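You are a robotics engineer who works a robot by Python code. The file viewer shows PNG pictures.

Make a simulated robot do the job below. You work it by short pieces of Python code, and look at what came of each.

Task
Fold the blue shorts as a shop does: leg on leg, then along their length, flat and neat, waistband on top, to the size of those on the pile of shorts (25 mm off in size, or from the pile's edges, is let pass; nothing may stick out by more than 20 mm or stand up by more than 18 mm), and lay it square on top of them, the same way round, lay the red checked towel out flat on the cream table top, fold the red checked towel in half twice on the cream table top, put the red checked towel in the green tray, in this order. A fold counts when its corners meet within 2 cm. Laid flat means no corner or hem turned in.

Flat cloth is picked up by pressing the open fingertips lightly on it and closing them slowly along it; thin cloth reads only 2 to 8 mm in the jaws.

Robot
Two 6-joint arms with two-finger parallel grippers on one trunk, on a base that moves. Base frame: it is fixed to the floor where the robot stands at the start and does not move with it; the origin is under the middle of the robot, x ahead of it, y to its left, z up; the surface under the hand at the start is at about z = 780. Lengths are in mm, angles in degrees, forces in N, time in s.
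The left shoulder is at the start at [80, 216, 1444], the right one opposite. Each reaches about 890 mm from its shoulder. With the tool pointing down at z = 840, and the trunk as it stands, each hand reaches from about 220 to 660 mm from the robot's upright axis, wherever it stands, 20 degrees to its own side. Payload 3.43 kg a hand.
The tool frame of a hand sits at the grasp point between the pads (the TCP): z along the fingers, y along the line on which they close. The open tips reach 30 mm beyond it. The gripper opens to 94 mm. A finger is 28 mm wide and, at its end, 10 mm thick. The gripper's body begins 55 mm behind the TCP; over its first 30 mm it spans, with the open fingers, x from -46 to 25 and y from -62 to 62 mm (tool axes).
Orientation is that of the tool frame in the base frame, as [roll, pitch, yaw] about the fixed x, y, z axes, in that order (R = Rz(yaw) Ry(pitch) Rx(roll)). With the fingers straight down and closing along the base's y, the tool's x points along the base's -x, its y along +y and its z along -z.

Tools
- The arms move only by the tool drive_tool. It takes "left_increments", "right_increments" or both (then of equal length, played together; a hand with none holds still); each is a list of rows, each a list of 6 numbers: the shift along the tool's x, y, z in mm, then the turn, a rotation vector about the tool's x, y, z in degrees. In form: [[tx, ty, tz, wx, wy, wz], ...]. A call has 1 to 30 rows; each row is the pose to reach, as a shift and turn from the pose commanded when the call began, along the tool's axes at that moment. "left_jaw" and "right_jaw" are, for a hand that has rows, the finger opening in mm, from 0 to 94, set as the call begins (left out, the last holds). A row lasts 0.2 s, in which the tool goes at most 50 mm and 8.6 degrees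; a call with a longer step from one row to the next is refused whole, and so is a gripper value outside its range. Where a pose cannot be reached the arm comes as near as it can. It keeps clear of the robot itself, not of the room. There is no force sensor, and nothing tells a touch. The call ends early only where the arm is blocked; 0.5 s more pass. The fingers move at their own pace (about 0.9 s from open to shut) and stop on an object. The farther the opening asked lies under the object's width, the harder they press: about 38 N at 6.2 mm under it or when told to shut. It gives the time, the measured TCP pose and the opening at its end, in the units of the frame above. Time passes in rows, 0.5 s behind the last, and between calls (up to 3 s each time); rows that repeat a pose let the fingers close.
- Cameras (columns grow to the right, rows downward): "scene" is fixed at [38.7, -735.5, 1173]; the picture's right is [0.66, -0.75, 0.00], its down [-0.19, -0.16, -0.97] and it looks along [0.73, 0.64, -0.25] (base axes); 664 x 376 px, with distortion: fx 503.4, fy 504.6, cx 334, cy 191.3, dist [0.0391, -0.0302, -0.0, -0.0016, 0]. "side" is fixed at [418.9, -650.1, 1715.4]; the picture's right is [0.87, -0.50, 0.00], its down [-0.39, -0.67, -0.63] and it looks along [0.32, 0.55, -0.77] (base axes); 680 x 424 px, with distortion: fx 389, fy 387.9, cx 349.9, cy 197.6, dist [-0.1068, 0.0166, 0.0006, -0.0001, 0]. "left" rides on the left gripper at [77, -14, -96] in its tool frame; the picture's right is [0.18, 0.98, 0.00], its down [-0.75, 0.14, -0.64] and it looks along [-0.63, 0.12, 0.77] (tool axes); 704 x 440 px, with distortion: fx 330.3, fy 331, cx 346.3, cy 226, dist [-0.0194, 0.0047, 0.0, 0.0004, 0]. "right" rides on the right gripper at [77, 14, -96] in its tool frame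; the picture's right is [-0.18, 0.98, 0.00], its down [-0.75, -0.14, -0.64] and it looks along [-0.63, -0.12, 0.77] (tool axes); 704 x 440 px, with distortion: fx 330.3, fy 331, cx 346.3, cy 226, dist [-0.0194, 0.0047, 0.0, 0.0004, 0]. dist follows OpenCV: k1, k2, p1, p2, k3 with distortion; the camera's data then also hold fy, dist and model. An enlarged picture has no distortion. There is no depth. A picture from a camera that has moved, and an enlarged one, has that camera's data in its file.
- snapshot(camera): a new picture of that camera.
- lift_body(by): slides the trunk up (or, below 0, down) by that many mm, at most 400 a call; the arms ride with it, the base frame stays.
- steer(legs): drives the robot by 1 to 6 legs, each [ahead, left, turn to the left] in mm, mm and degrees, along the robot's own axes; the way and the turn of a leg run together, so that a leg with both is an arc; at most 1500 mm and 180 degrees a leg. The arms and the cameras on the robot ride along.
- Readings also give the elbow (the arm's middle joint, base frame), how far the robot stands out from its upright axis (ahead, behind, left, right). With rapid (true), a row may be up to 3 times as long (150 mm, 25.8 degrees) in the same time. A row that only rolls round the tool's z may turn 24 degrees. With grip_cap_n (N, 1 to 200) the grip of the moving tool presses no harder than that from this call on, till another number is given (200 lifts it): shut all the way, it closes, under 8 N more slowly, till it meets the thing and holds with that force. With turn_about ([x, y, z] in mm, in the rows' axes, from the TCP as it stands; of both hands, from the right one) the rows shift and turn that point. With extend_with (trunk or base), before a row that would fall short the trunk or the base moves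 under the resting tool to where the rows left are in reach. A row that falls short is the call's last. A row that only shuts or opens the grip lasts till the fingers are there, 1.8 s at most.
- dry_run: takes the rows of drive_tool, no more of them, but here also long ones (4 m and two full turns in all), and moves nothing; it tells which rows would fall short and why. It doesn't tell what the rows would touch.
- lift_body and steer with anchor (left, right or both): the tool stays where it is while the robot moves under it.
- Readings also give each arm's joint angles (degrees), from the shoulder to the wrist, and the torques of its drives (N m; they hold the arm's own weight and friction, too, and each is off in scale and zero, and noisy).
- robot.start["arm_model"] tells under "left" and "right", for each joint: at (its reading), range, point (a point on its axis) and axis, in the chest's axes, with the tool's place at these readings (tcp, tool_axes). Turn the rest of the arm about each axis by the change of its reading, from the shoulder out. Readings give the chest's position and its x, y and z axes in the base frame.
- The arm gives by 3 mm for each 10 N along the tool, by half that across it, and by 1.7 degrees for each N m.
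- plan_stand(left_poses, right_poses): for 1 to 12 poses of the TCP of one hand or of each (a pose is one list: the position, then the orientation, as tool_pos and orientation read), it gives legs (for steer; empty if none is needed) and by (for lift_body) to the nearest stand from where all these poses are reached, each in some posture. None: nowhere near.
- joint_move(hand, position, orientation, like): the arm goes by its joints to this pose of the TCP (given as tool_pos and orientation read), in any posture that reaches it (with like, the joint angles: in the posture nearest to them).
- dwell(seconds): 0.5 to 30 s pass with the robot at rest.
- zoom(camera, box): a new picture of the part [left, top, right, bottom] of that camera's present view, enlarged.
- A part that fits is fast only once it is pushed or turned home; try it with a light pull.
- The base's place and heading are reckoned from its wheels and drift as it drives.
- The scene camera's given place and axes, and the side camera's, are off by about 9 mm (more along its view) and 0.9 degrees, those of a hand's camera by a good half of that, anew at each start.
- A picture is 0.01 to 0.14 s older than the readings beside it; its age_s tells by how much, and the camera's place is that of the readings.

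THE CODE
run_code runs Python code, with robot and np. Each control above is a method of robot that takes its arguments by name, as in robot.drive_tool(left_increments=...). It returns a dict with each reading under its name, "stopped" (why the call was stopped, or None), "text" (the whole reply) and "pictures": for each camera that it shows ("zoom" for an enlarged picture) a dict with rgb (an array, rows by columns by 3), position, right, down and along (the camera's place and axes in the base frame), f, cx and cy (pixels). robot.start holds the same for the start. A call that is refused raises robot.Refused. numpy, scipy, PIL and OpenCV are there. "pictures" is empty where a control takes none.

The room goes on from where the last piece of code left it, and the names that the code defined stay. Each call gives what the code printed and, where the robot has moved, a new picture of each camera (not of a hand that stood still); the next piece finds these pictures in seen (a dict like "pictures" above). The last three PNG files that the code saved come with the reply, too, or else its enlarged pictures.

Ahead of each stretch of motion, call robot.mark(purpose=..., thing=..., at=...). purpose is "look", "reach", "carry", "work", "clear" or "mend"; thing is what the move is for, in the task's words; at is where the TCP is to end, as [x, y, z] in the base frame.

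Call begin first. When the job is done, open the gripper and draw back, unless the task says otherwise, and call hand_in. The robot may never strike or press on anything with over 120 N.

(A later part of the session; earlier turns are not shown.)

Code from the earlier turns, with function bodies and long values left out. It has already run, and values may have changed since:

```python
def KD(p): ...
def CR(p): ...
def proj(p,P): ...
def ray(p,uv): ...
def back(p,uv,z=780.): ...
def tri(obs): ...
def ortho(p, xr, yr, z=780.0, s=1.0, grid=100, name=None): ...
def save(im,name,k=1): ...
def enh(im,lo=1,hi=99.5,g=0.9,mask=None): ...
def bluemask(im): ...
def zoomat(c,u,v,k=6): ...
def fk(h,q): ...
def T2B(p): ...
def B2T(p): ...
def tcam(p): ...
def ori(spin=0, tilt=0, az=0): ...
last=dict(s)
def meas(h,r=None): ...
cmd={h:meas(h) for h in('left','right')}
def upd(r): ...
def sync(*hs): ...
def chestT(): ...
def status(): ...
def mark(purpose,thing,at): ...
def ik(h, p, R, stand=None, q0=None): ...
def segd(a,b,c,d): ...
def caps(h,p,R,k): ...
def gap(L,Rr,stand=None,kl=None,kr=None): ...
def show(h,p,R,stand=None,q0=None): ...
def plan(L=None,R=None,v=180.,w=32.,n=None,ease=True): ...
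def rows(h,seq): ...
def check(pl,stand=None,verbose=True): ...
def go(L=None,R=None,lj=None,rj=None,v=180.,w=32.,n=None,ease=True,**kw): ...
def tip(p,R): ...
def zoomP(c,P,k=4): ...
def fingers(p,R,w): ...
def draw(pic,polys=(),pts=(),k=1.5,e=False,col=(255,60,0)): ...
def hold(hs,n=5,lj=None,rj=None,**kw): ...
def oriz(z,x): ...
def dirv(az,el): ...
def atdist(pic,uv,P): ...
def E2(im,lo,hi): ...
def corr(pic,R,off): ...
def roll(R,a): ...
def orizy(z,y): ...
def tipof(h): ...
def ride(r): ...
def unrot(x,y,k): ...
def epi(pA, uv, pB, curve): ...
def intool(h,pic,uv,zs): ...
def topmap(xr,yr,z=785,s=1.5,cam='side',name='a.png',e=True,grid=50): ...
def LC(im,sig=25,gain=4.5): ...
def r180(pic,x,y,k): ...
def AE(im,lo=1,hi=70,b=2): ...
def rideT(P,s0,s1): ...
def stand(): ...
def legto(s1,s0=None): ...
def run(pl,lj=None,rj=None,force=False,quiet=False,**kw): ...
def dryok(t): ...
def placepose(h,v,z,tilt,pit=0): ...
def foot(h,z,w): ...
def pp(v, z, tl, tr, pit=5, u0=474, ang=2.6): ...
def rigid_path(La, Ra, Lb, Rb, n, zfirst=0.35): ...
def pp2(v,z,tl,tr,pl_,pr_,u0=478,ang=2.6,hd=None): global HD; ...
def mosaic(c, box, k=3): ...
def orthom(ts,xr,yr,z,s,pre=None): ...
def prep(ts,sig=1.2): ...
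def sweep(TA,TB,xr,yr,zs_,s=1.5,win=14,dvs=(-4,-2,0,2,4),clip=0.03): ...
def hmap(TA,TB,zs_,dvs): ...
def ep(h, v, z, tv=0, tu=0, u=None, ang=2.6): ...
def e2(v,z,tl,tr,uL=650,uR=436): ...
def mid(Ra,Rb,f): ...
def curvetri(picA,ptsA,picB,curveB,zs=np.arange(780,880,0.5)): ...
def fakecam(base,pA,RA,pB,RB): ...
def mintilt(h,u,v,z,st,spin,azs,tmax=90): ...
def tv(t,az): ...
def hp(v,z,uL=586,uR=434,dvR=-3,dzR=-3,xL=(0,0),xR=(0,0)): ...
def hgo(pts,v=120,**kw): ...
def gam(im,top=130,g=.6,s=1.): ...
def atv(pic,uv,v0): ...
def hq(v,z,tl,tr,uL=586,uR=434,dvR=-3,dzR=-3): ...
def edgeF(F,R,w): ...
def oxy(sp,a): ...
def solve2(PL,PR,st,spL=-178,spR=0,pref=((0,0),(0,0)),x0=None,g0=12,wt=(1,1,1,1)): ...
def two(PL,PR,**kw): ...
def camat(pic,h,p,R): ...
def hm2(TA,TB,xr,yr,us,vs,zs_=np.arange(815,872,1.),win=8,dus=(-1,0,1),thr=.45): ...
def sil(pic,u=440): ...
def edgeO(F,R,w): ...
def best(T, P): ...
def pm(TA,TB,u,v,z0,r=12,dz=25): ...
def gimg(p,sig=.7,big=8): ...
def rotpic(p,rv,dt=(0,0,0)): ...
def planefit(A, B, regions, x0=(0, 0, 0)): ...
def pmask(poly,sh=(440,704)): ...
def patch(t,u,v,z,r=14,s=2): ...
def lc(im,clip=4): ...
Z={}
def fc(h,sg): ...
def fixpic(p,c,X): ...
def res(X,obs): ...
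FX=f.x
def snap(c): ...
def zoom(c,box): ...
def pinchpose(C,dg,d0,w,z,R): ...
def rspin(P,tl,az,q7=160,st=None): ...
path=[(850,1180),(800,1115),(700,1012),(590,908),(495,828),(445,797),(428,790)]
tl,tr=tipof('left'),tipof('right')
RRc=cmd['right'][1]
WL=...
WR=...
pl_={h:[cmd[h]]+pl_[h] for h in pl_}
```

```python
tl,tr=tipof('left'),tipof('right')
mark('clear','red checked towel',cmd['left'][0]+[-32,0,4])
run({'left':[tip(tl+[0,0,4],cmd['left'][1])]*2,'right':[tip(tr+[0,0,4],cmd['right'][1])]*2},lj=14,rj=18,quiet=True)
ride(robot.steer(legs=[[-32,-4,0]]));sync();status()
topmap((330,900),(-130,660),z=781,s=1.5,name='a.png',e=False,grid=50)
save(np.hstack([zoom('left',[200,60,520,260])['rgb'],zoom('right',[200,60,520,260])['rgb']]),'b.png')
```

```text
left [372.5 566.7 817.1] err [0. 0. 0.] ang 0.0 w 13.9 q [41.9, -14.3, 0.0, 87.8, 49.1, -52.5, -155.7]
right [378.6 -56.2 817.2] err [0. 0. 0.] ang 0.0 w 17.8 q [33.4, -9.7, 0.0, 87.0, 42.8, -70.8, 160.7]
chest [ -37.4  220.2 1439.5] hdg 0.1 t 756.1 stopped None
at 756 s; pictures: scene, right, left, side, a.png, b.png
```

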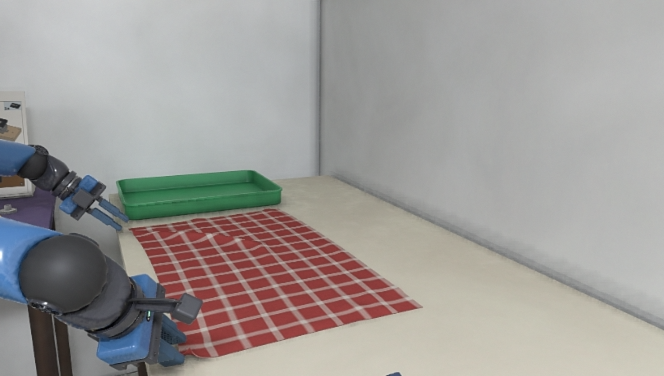

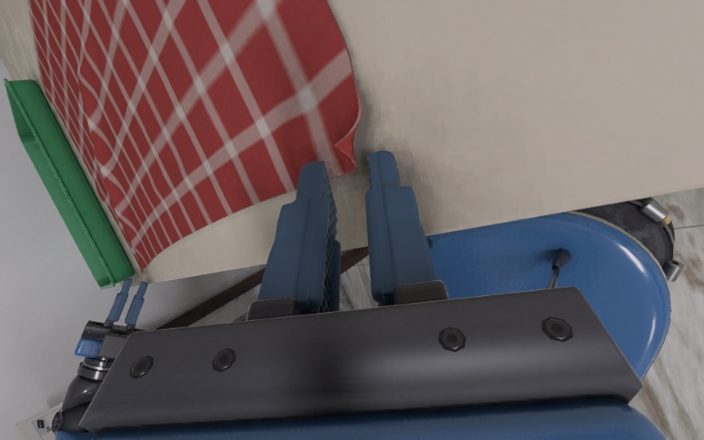

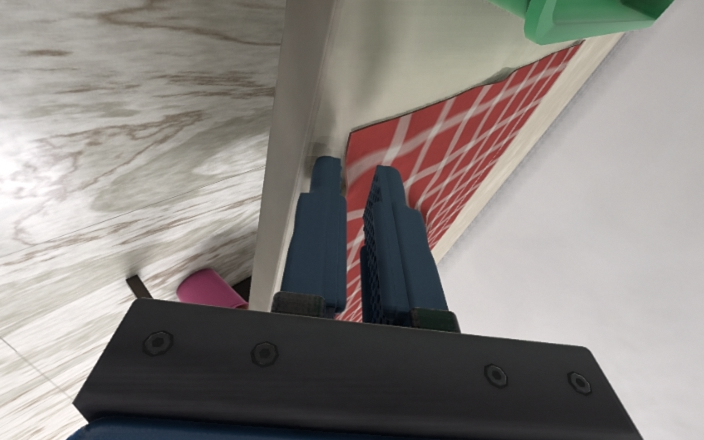

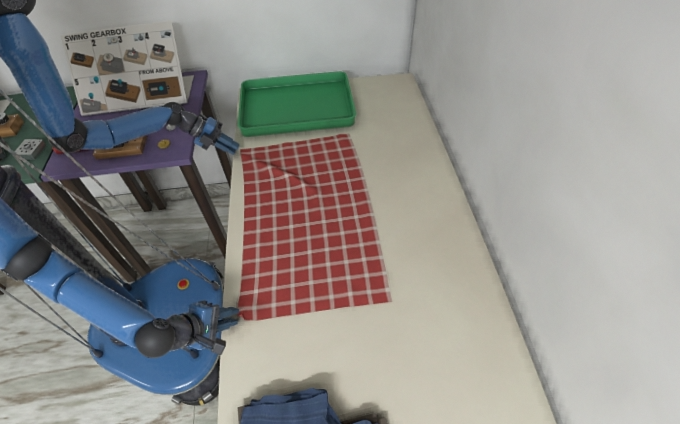

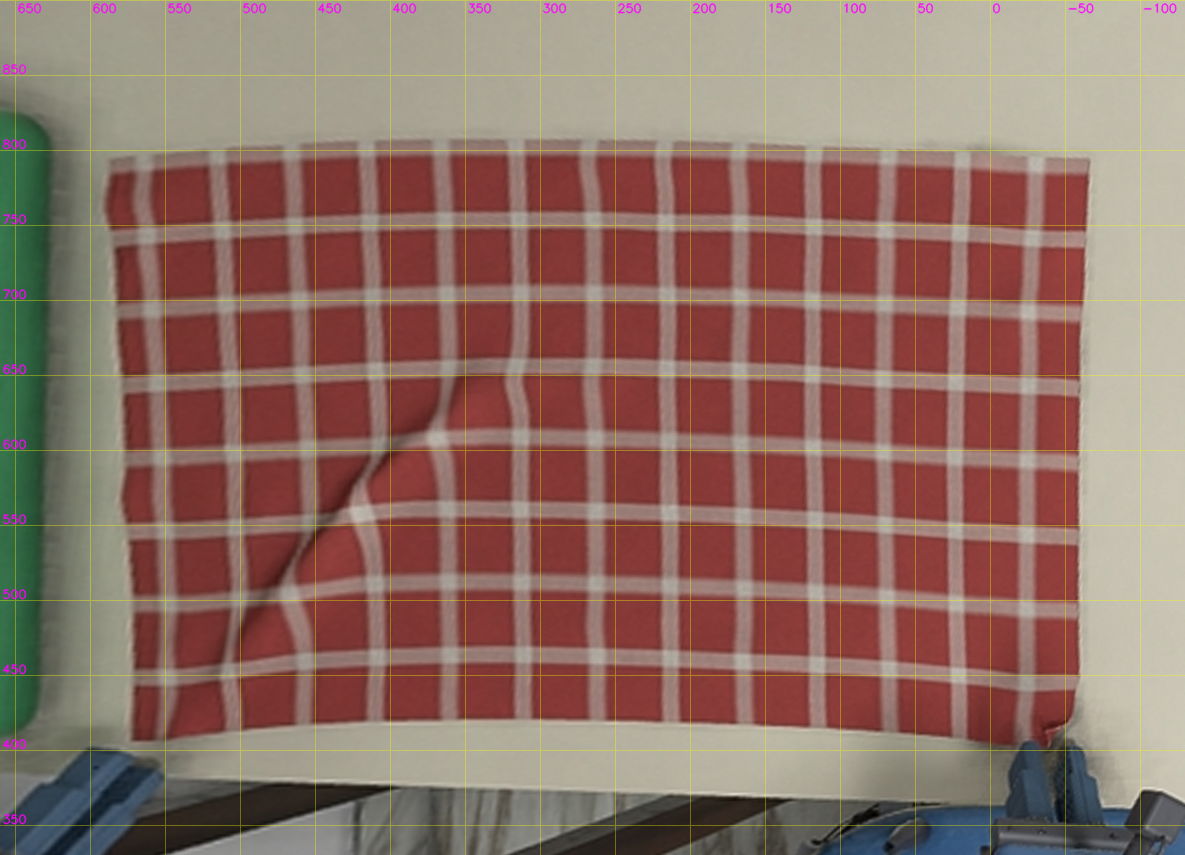

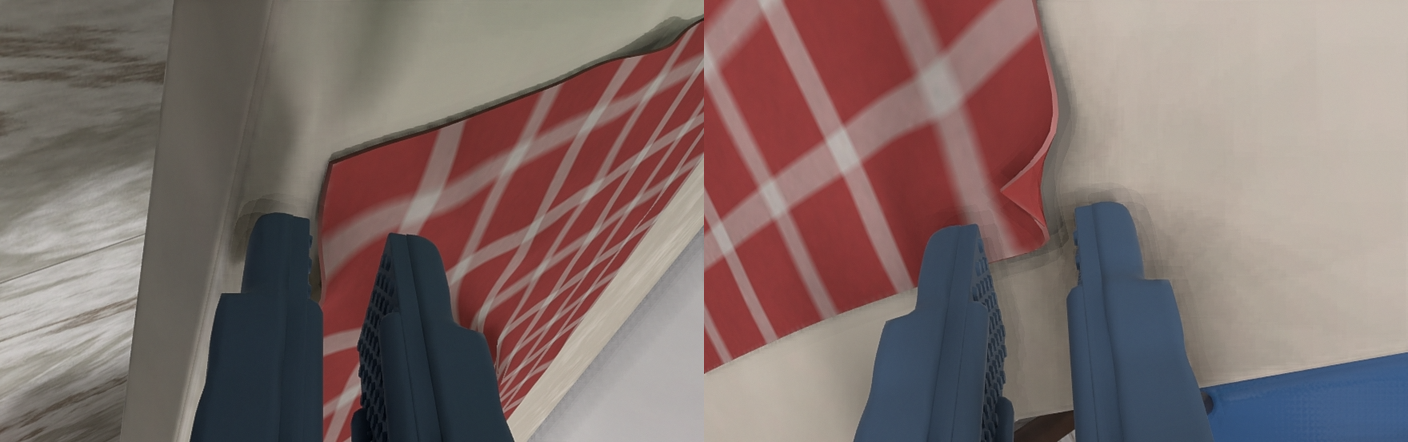

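```python
a=zoomP('scene',[420,-40,785],8);b=zoomP('side',[420,-40,785],8);c=zoomP('right',[418,-40,788],6)
save(a['rgb'],'a.png',1.3);save(b['rgb'],'b.png',1.3);save(c['rgb'],'c.png',1.3)
```

```text
at 756 s; pictures: a.png, b.png, c.png
```

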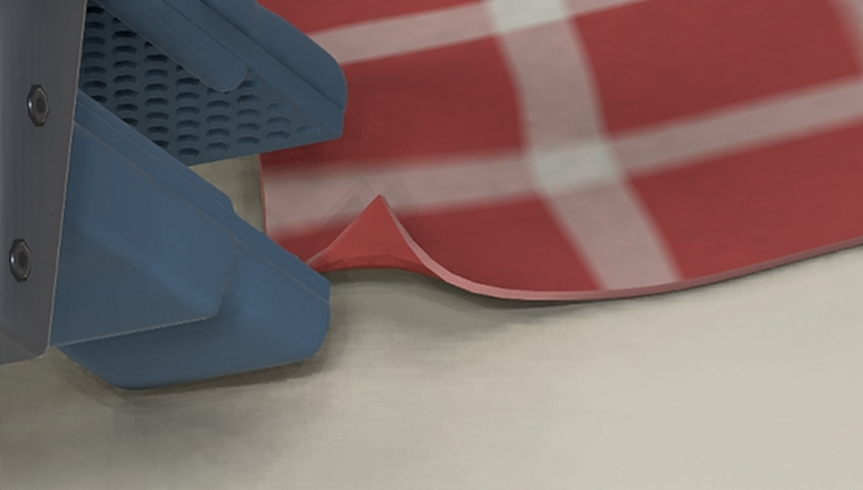

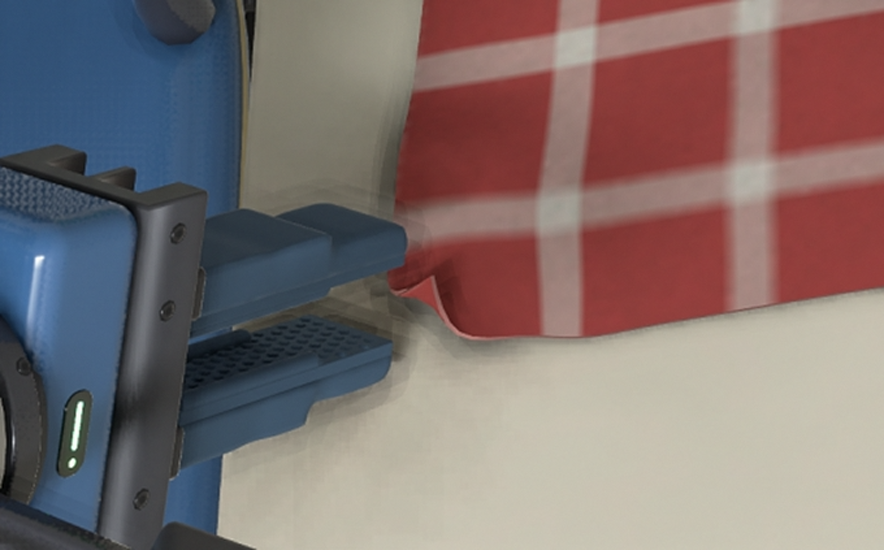

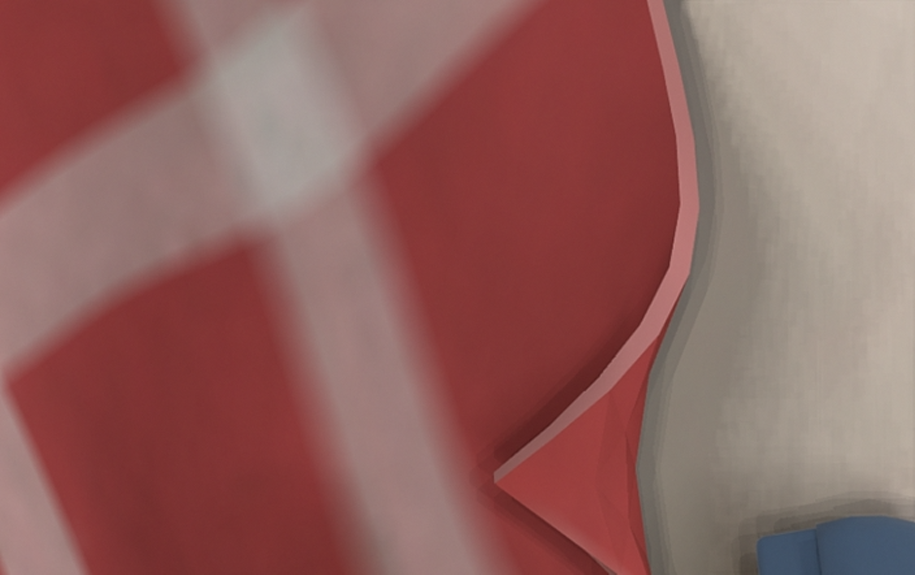

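```python
print('tip',tri([(a,np.array((381,196))/1.3),(b,np.array((435,277))/1.3),(c,np.array((494,481))/1.3)]))
print('tip',tri([(a,np.array((381,196))/1.3),(b,np.array((435,277))/1.3)]))
print('side root',tri([(a,np.array((450,282))/1.3),(b,np.array((462,333))/1.3),(c,np.array((680,275))/1.3)]))
print('near root',back(b,np.array((391,292))/1.3,782),back(c,np.array((650,573))/1.3,783))
print('cross',back(a,np.array((570,170))/1.3,782),back(b,np.array((560,213))/1.3,782),back(c,np.array((290,135))/1.3,782))
pl=zoom('left',[200,60,520,260]);print('left corner',back(pl,(330,163),782),tipof('left'),tipof('right'))
```

```text
tip (array([412.2, -41.9, 794.5]), [2.8, 4.9, 5.6])
tip (array([415.1, -43.8, 797.1]), [2.6, 2.6])
side root (array([417.6, -54.4, 787.1]), [3.0, 4.7, 5.5])
near root [403.2 -40.5 782. ] [398.7 -40.  783. ]
cross [442.6 -21.  782. ] [446.  -26.4 782. ] [434.2 -25.9 782. ]
left corner [408.5 571.7 782. ] [394.4 562.2 797. ] [393.5 -42.8 794.9]
at 756 s; pictures: 1685_zoom.png
```

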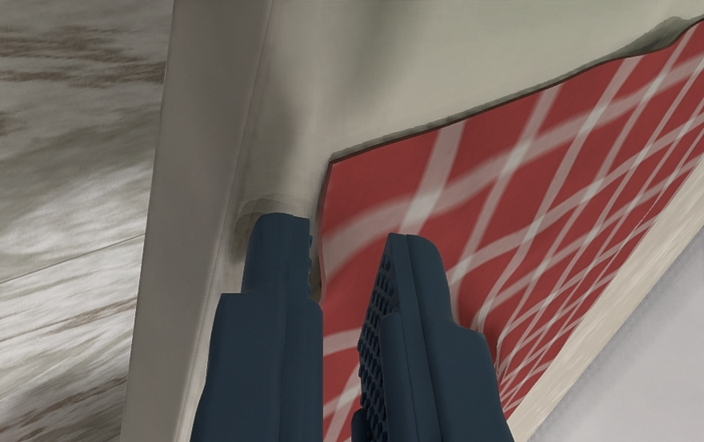

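```python
def rawzoomP(c,P,k):
    p=snap(c);uv=proj(p,np.array(P,float));W,H={'side':(680,424),'scene':(664,376)}[c];w,h=W/k,H/k
    l=min(max(uv[0]-w/2,0),W-w);t=min(max(uv[1]-h/2,0),H-h)
    return tcam(robot.zoom(camera=c,box=[int(l),int(t),int(l+w),int(t+h)])['pictures']['zoom'])
def fbox(h):
    p,R=meas(h);w=last[h+'_width'];out=[]
    for sg in(-1,1):
        out.append(np.array([p+R@np.array([x,sg*y,30]) for x,y in((-14,w/2),(14,w/2),(14,w/2+10),(-14,w/2+10))]))
    return out
def overlay(k=8):
    global Z;Z={};ims=[]
    for c in('side','scene'):
        row=[]
        for h in('left','right'):
            p,R=meas(h);Z[c,h]=rawzoomP(c,p+20*R[:,2],k)
            im=draw(fixpic(Z[c,h],c,FX),fbox(h),k=1);row.append(np.pad(im,((0,0),(0,680-im.shape[1]),(0,0))))
        n=min(x.shape[0] for x in row);ims.append(np.pad(np.hstack([x[:n] for x in row]),((0,440-n),(0,0),(0,0))))
    save(np.vstack(ims),'a.png')
overlay()
save(np.hstack([draw(zoom(h,[240,100,460,238]),fbox(h),k=1) for h in('left','right')]),'b.png')
```

```text
at 756 s; pictures: a.png, b.png
```

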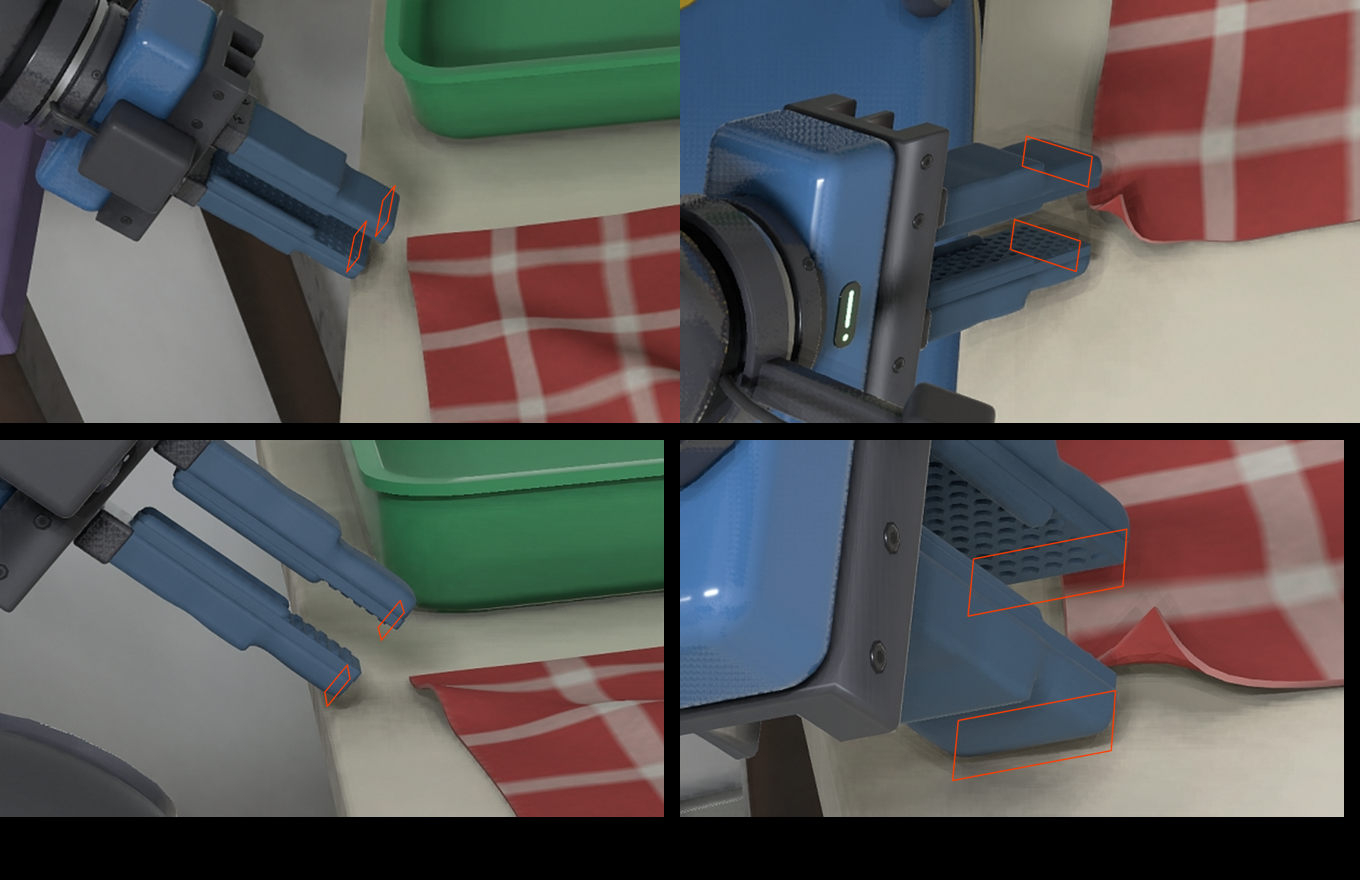

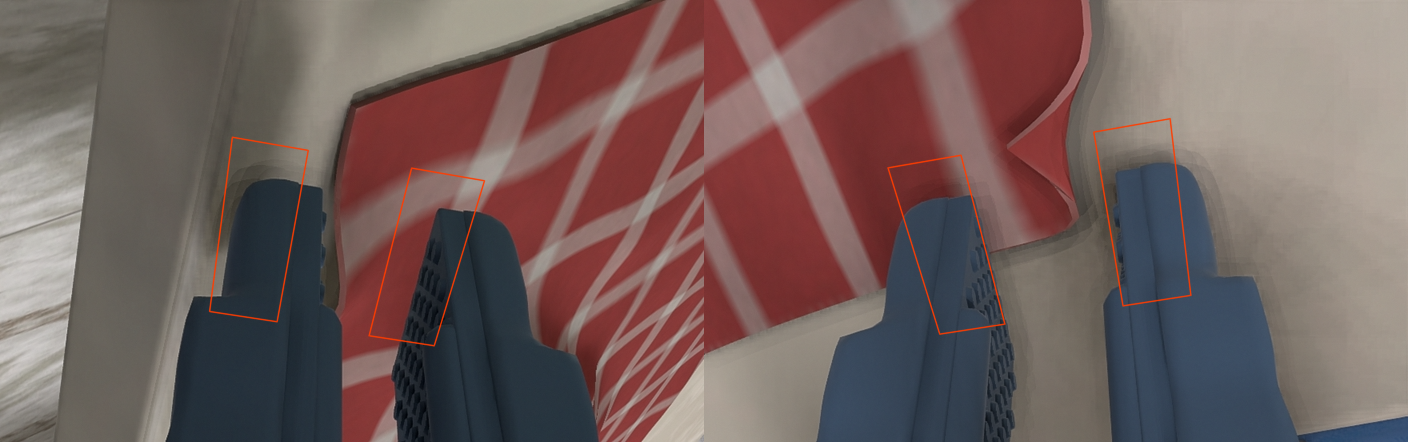

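```python
HC={'left':(3.0,3.8),'right':(1.7,3.8)}
def fixhand(p,c):
    q=dict(p);q['position']=np.array(p['position'])-HC[c][0]*np.array(p['right'])-HC[c][1]*np.array(p['down']);return q
def snap(c):
    p=tcam(robot.snapshot(camera=c)['pictures'][c]);return fixpic(p,c,FX) if c in('side','scene') else fixhand(p,c)
def zoom(c,box):
    p=tcam(robot.zoom(camera=c,box=[int(b) for b in box])['pictures']['zoom']);return fixpic(p,c,FX) if c in('side','scene') else fixhand(p,c)
RR=ori(-135,0,0);RL=ori(-90,12,0)
tl,tr=tipof('left'),tipof('right')
WL=[tip([420,560,835],ori(-90,38,-10)),tip([520,520,840],ori(-90,22,-4)),tip([590,492,805],RL),tip([592,492,789],RL)]
WR=[tip([398,-40,830],ori(-195,34,38)),tip([430,-25,835],ori(-160,14,30)),tip([446,-12,803],RR),tip([443,-14,787],RR)]
mark('mend','red checked towel',WR[-1][0])
go(L=WL,R=WR,lj=0,rj=0,v=160,w=36)
save(zoomP('scene',[425,-35,795],7)['rgb'],'b.png',1.2)
```

```text
left rows 14 margin 24 (j7 row 0) Dmax 657 elbow zmin 1076 dq 12 q end [  6.  29.   0.  45.   2. -62. -97.]
right rows 14 margin 9 (j7 row 1) Dmax 579 elbow zmin 1075 dq 6 q end [  3.   8.   0.  77.  -0. -85. 132.]
arm gap 254 row 0
left [587.8 493.  815.7] err [ 2.1  1.  -2.6] ang 0.4 w 0.0 q [6.4, 28.9, 0.0, 45.1, 1.7, -62.3, -97.0]
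right [443.8 -13.3 815.2] err [ 0.8  0.7 -1.8] ang 0.5 w 0.0 q [2.6, 8.0, 0.0, 76.9, -0.3, -85.3, 132.6]
chest [ -32.7  222.1 1439.7] hdg 0.1 t 760.0 stopped None
at 760 s; pictures: scene, right, left, side, b.png
```

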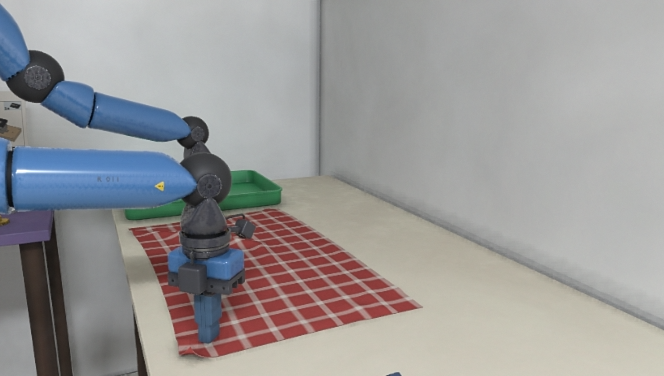

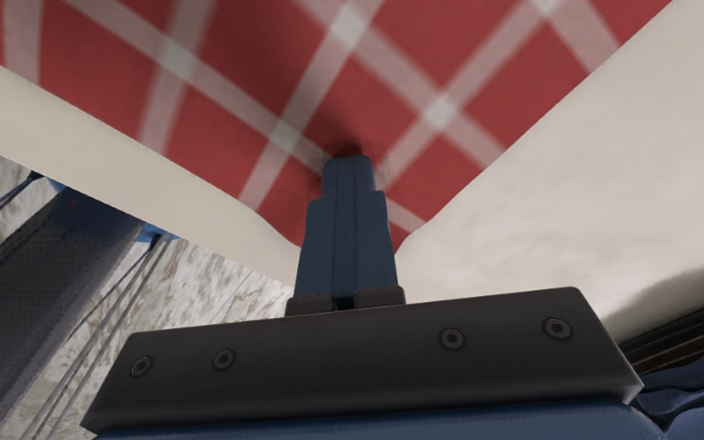

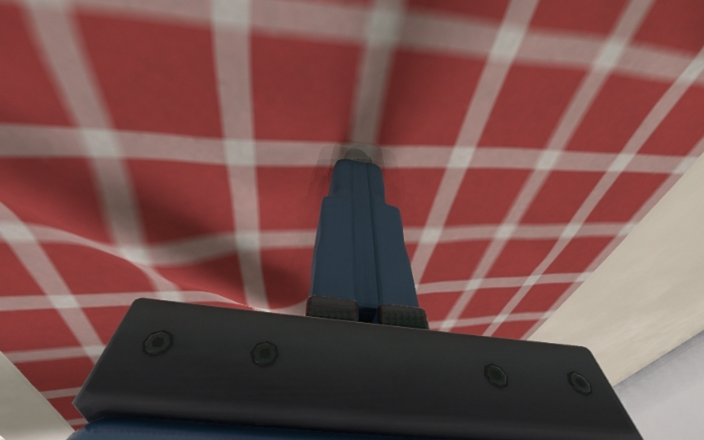

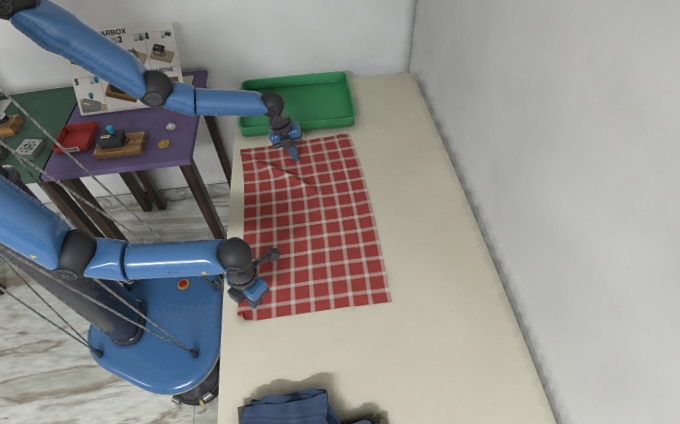

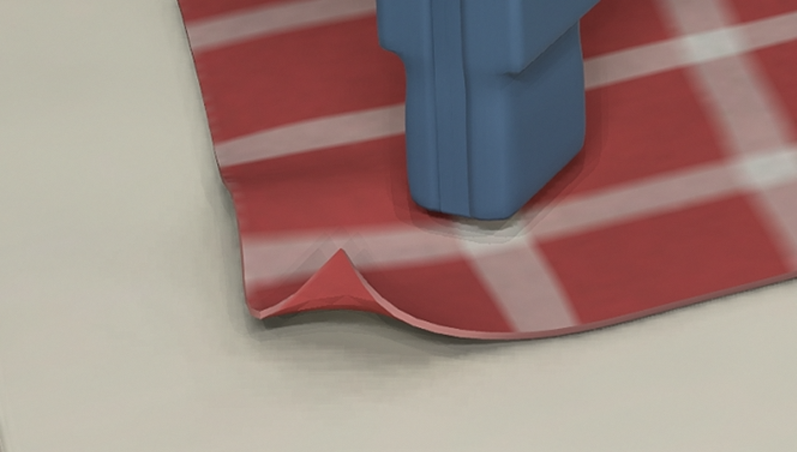

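```python
WL=[tip([592,492,781.5],RL),tip([596,497,781.5],RL),tip([600,502,781.5],RL),tip([600,502,781.5],RL)]
WR=[tip([436,-21,785.5],RR),tip([420,-37,785],RR),tip([409,-48,784.5],RR),tip([409,-48,778],RR)]
mark('mend','red checked towel',WR[-1][0])
go(L=WL,R=WR,v=35)
save(zoomP('scene',[425,-35,795],7)['rgb'],'b.png',1.2)
topmap((330,900),(-130,660),z=781,s=1.5,name='a.png',e=False,grid=50);
```

```text
left rows 9 margin 38 (j4 row 7) Dmax 665 elbow zmin 1138 dq 1 q end [  7.  31.   0.  40.   2. -59. -98.]
right rows 9 margin 29 (j6 row 6) Dmax 575 elbow zmin 1079 dq 1 q end [  9.   3.   0.  82.  -0. -85. 126.]
arm gap 301 row 0
left [596.7 503.9 812.9] err [2.9 1.9 2.1] ang 0.2 w 0.0 q [7.4, 32.5, 0.0, 37.7, 2.1, -58.6, -98.2]
right [411.5 -47.1 811.1] err [2.5 0.9 3.1] ang 0.2 w 0.0 q [8.4, 3.1, 0.0, 82.0, -0.2, -85.3, 126.7]
chest [ -35.5  222.1 1440.1] hdg 0.0 t 762.0 stopped None
at 762 s; pictures: scene, right, left, side, b.png, a.png
```

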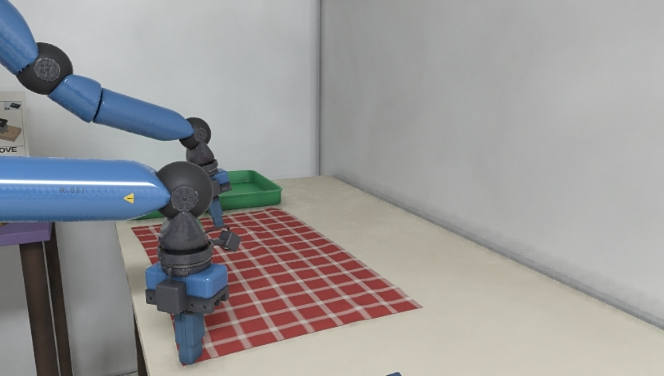

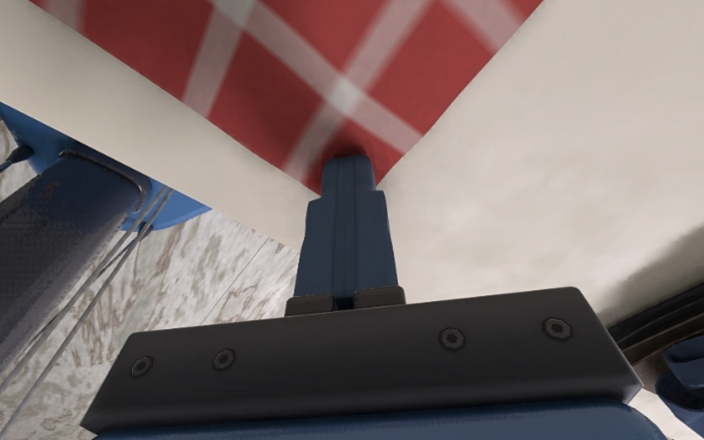

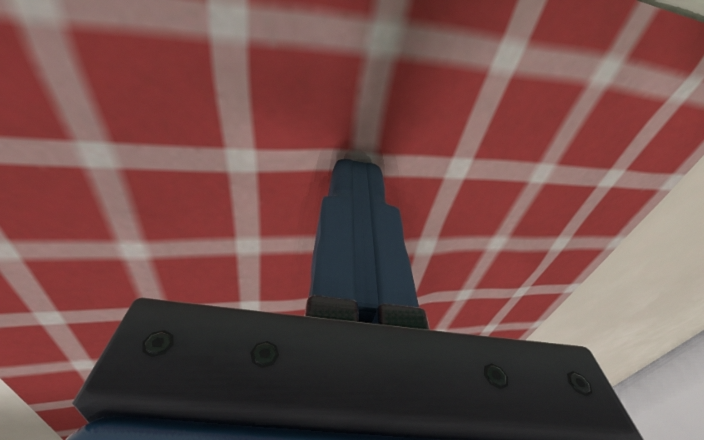

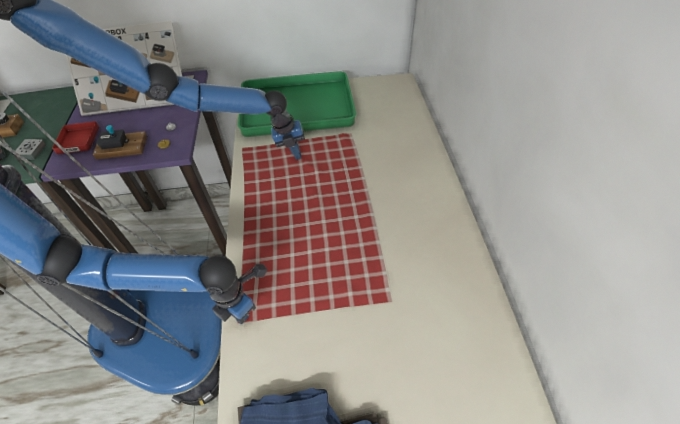

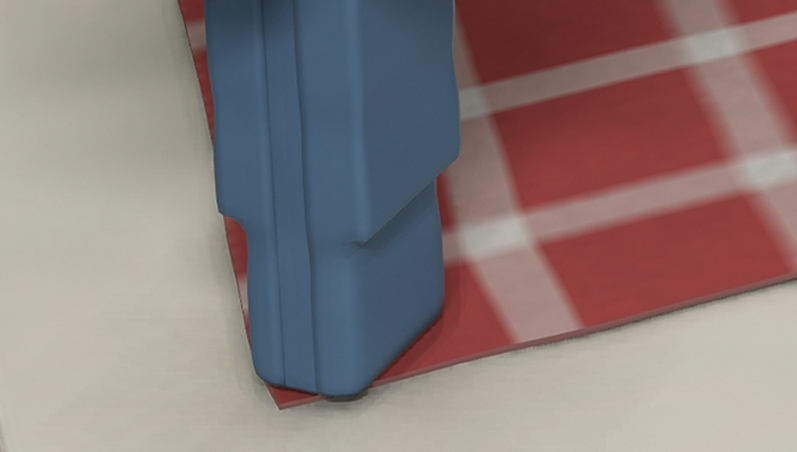

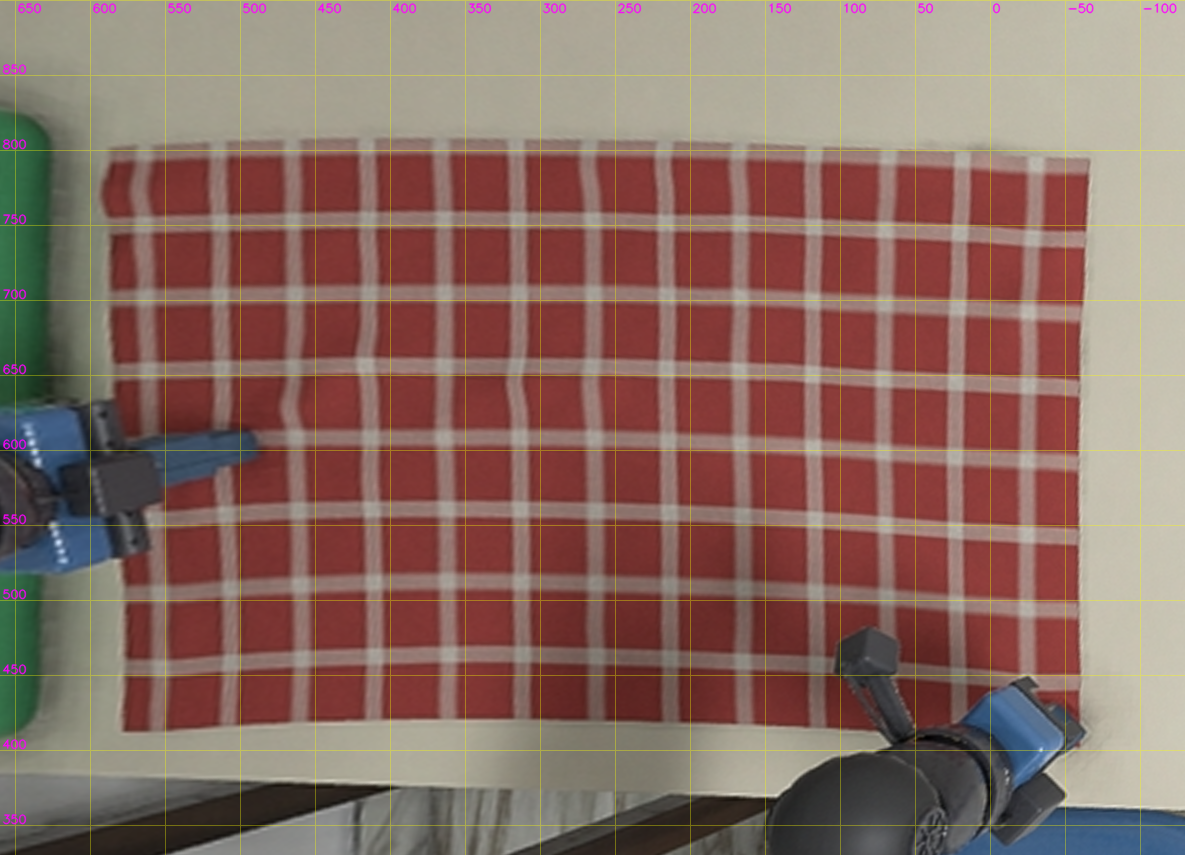

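```python
WL=[tip([600,502,800],RL),tip([600,540,900],ori(-90,10,0))]
WR=[tip([409,-48,798],RR),tip([560,-50,900],ori(-90,10,0))]
mark('clear','red checked towel',WR[-1][0])
go(L=WL,R=WR,v=160,w=36,quiet=True);upd(robot.dwell(seconds=1.5))
save(np.vstack([zoomP('scene',[425,-35,795],7)['rgb'],zoomP('scene',[720,520,790],5)['rgb']]),'b.png',1.2)
topmap((330,900),(-130,660),z=781,s=1.5,name='a.png',e=False,grid=50)
zb=zoom('side',[60,150,260,410]);save(zb['rgb'],'c.png',1.5)
ps=snap('side')
for z in(200,250,300,350): print(z,[np.round(back(ps,x,z)[:2]) for x in[(165,392),(185,258),(90,345)]])
for z in(700,750,780): print(z,back(ps,(192,163),z))
```

```text
200 [array([ -3., -43.]), array([ 30., 536.]), array([-334.,  178.])]
250 [array([ 17., -56.]), array([ 49., 503.]), array([-303.,  157.])]
300 [array([ 37., -70.]), array([ 68., 470.]), array([-271.,  136.])]
350 [array([ 58., -84.]), array([ 87., 437.]), array([-240.,  115.])]
700 [209.5 619.6 700. ]
750 [229.4 566.4 750. ]
780 [241.4 534.4 780. ]
at 766 s; pictures: scene, right, left, side, b.png, a.png, c.png
```

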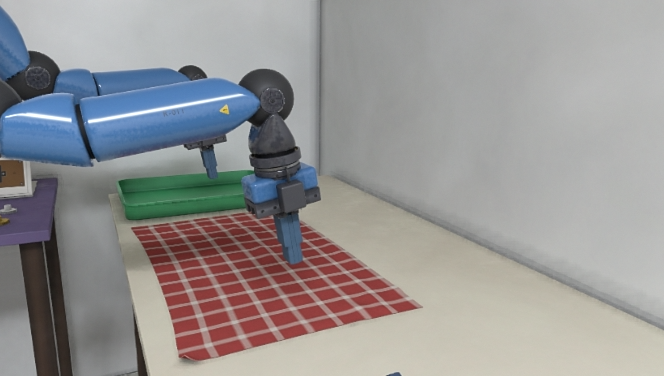

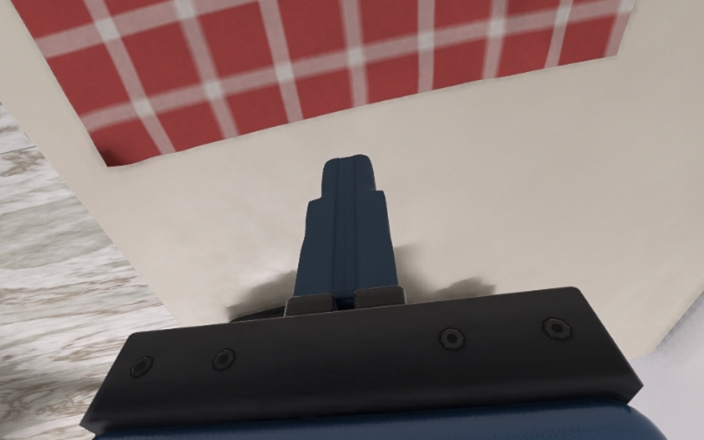

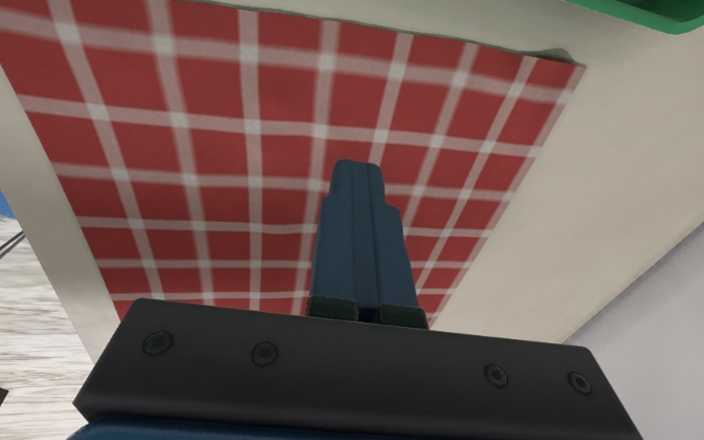

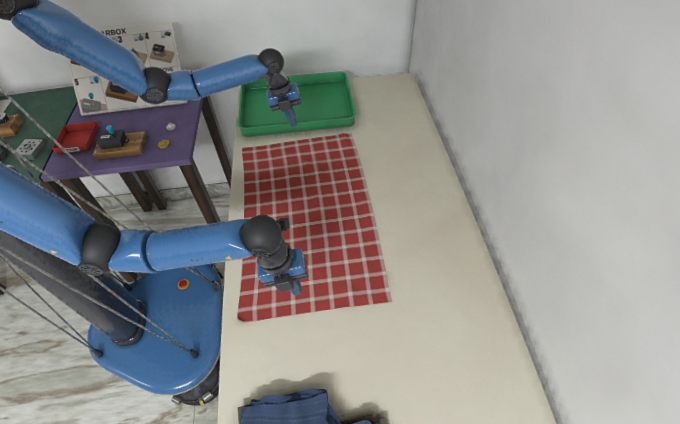

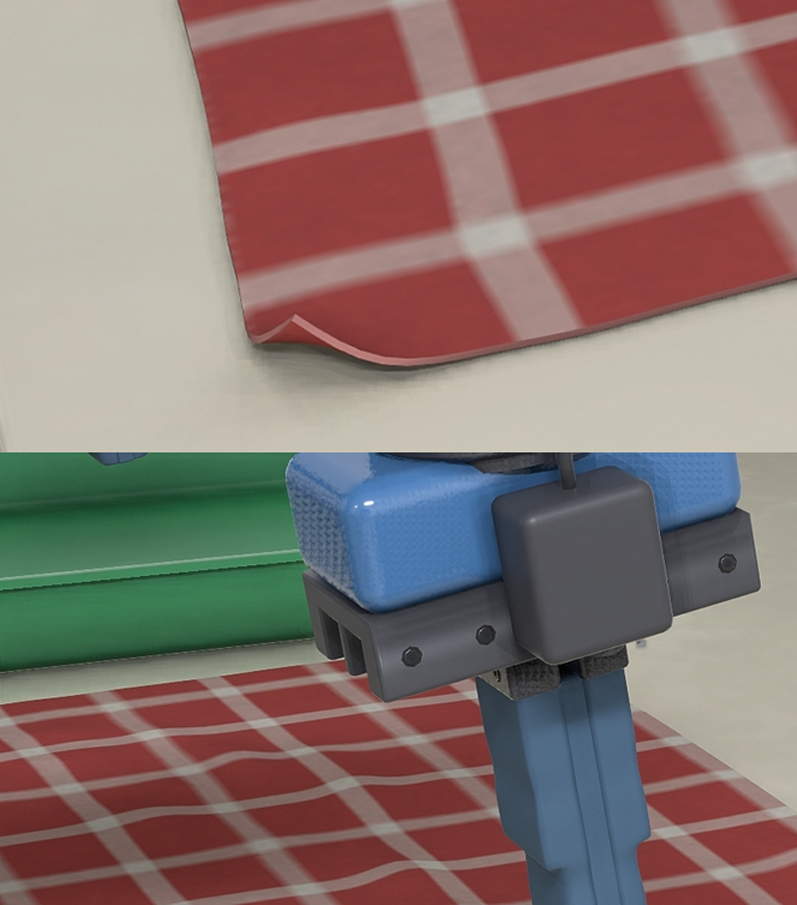

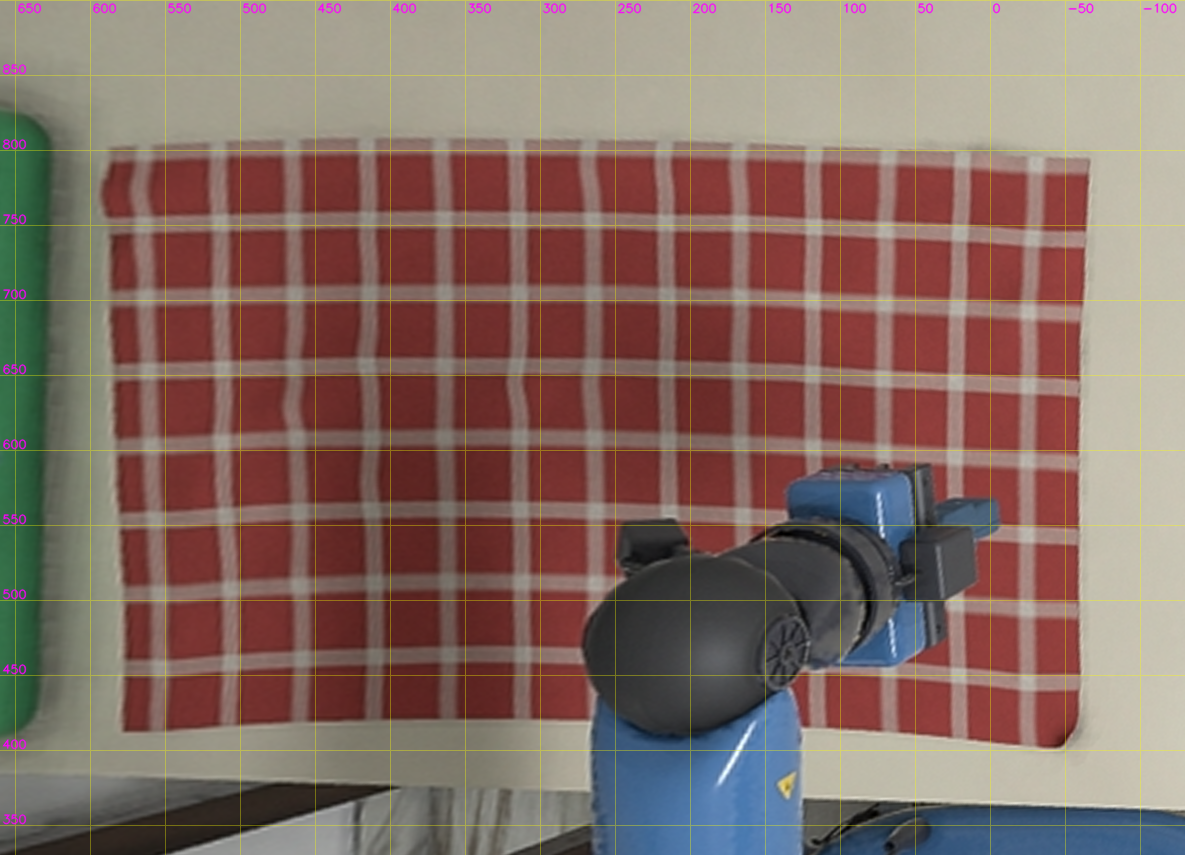

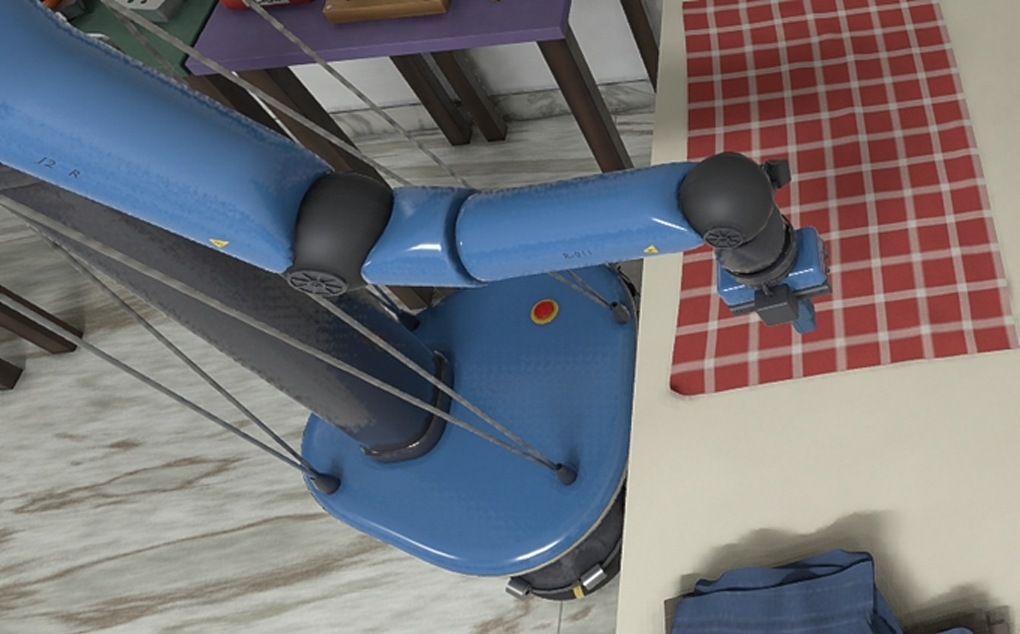

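```python
a=zoomP('scene',[412,-48,788],14);b=zoomP('side',[412,-48,788],14);c=zoomP('right',[412,-48,788],7)
save(np.vstack([a['rgb'],b['rgb'][:,:a['rgb'].shape[1]],c['rgb'][:,:a['rgb'].shape[1]]]),'a.png');print(a['rgb'].shape,b['rgb'].shape,c['rgb'].shape)
```

```text
(377, 664, 3) (423, 680, 3) (442, 704, 3)
at 766 s; pictures: a.png
```

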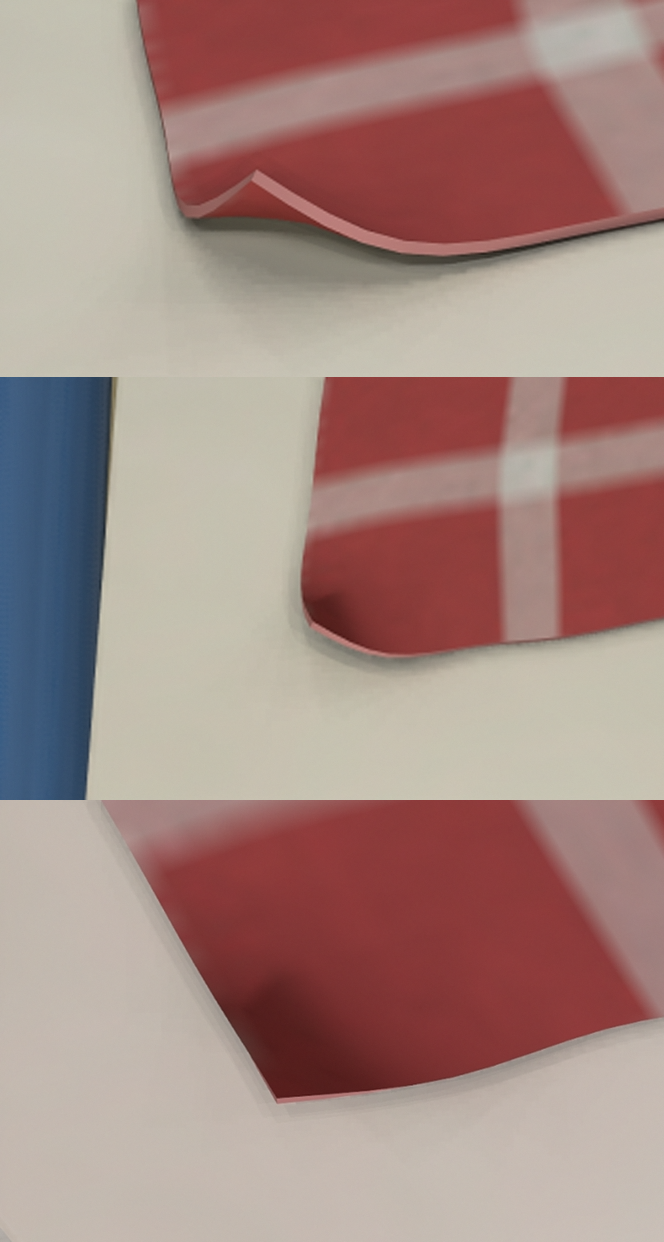

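```python
print(tri([(a,(256,174)),(b,(312,246)),(c,(277,298))]))
RR=ori(-90,0,0)
mark('mend','red checked towel',tip([409,-48,777],RR)[0])
go(R=[tip([440,-30,820],RR),tip([420,-38,790],RR),tip([409,-48,783],RR),tip([408,-49,776.5],RR)],v=130,quiet=True);status()
upd(robot.dwell(seconds=8))
save(zoomP('scene',[412,-48,788],10)['rgb'],'b.png')
mark('clear','red checked towel',tip([600,-50,900],ori(-90,10,0))[0])
go(R=[tip([408,-49,798],RR),tip([600,-50,900],ori(-90,10,0))],v=180,quiet=True)
a=zoomP('scene',[412,-48,788],14);b=zoomP('side',[412,-48,788],14)
save(np.vstack([a['rgb'],b['rgb'][:,:a['rgb'].shape[1]]]),'a.png')
```

```text
(array([404.7, -52.5, 793.4]), [1.7, 3.2, 1.7])
left [595.1 543.5 927.2] err [ 0.3  3.5 -2.3] ang 0.2 w 0.0 q [11.4, 28.6, 0.0, 66.3, 2.0, -85.2, -101.4]
right [411.6 -46.8 811.2] err [3.6 2.2 4.7] ang 0.3 w 0.0 q [8.7, 2.8, 0.0, 82.3, 0.1, -85.0, 81.2]
chest [ -33.8  224.1 1439.7] hdg 0.1 t 768.1 stopped None
at 778 s; pictures: scene, right, side, b.png, a.png
```

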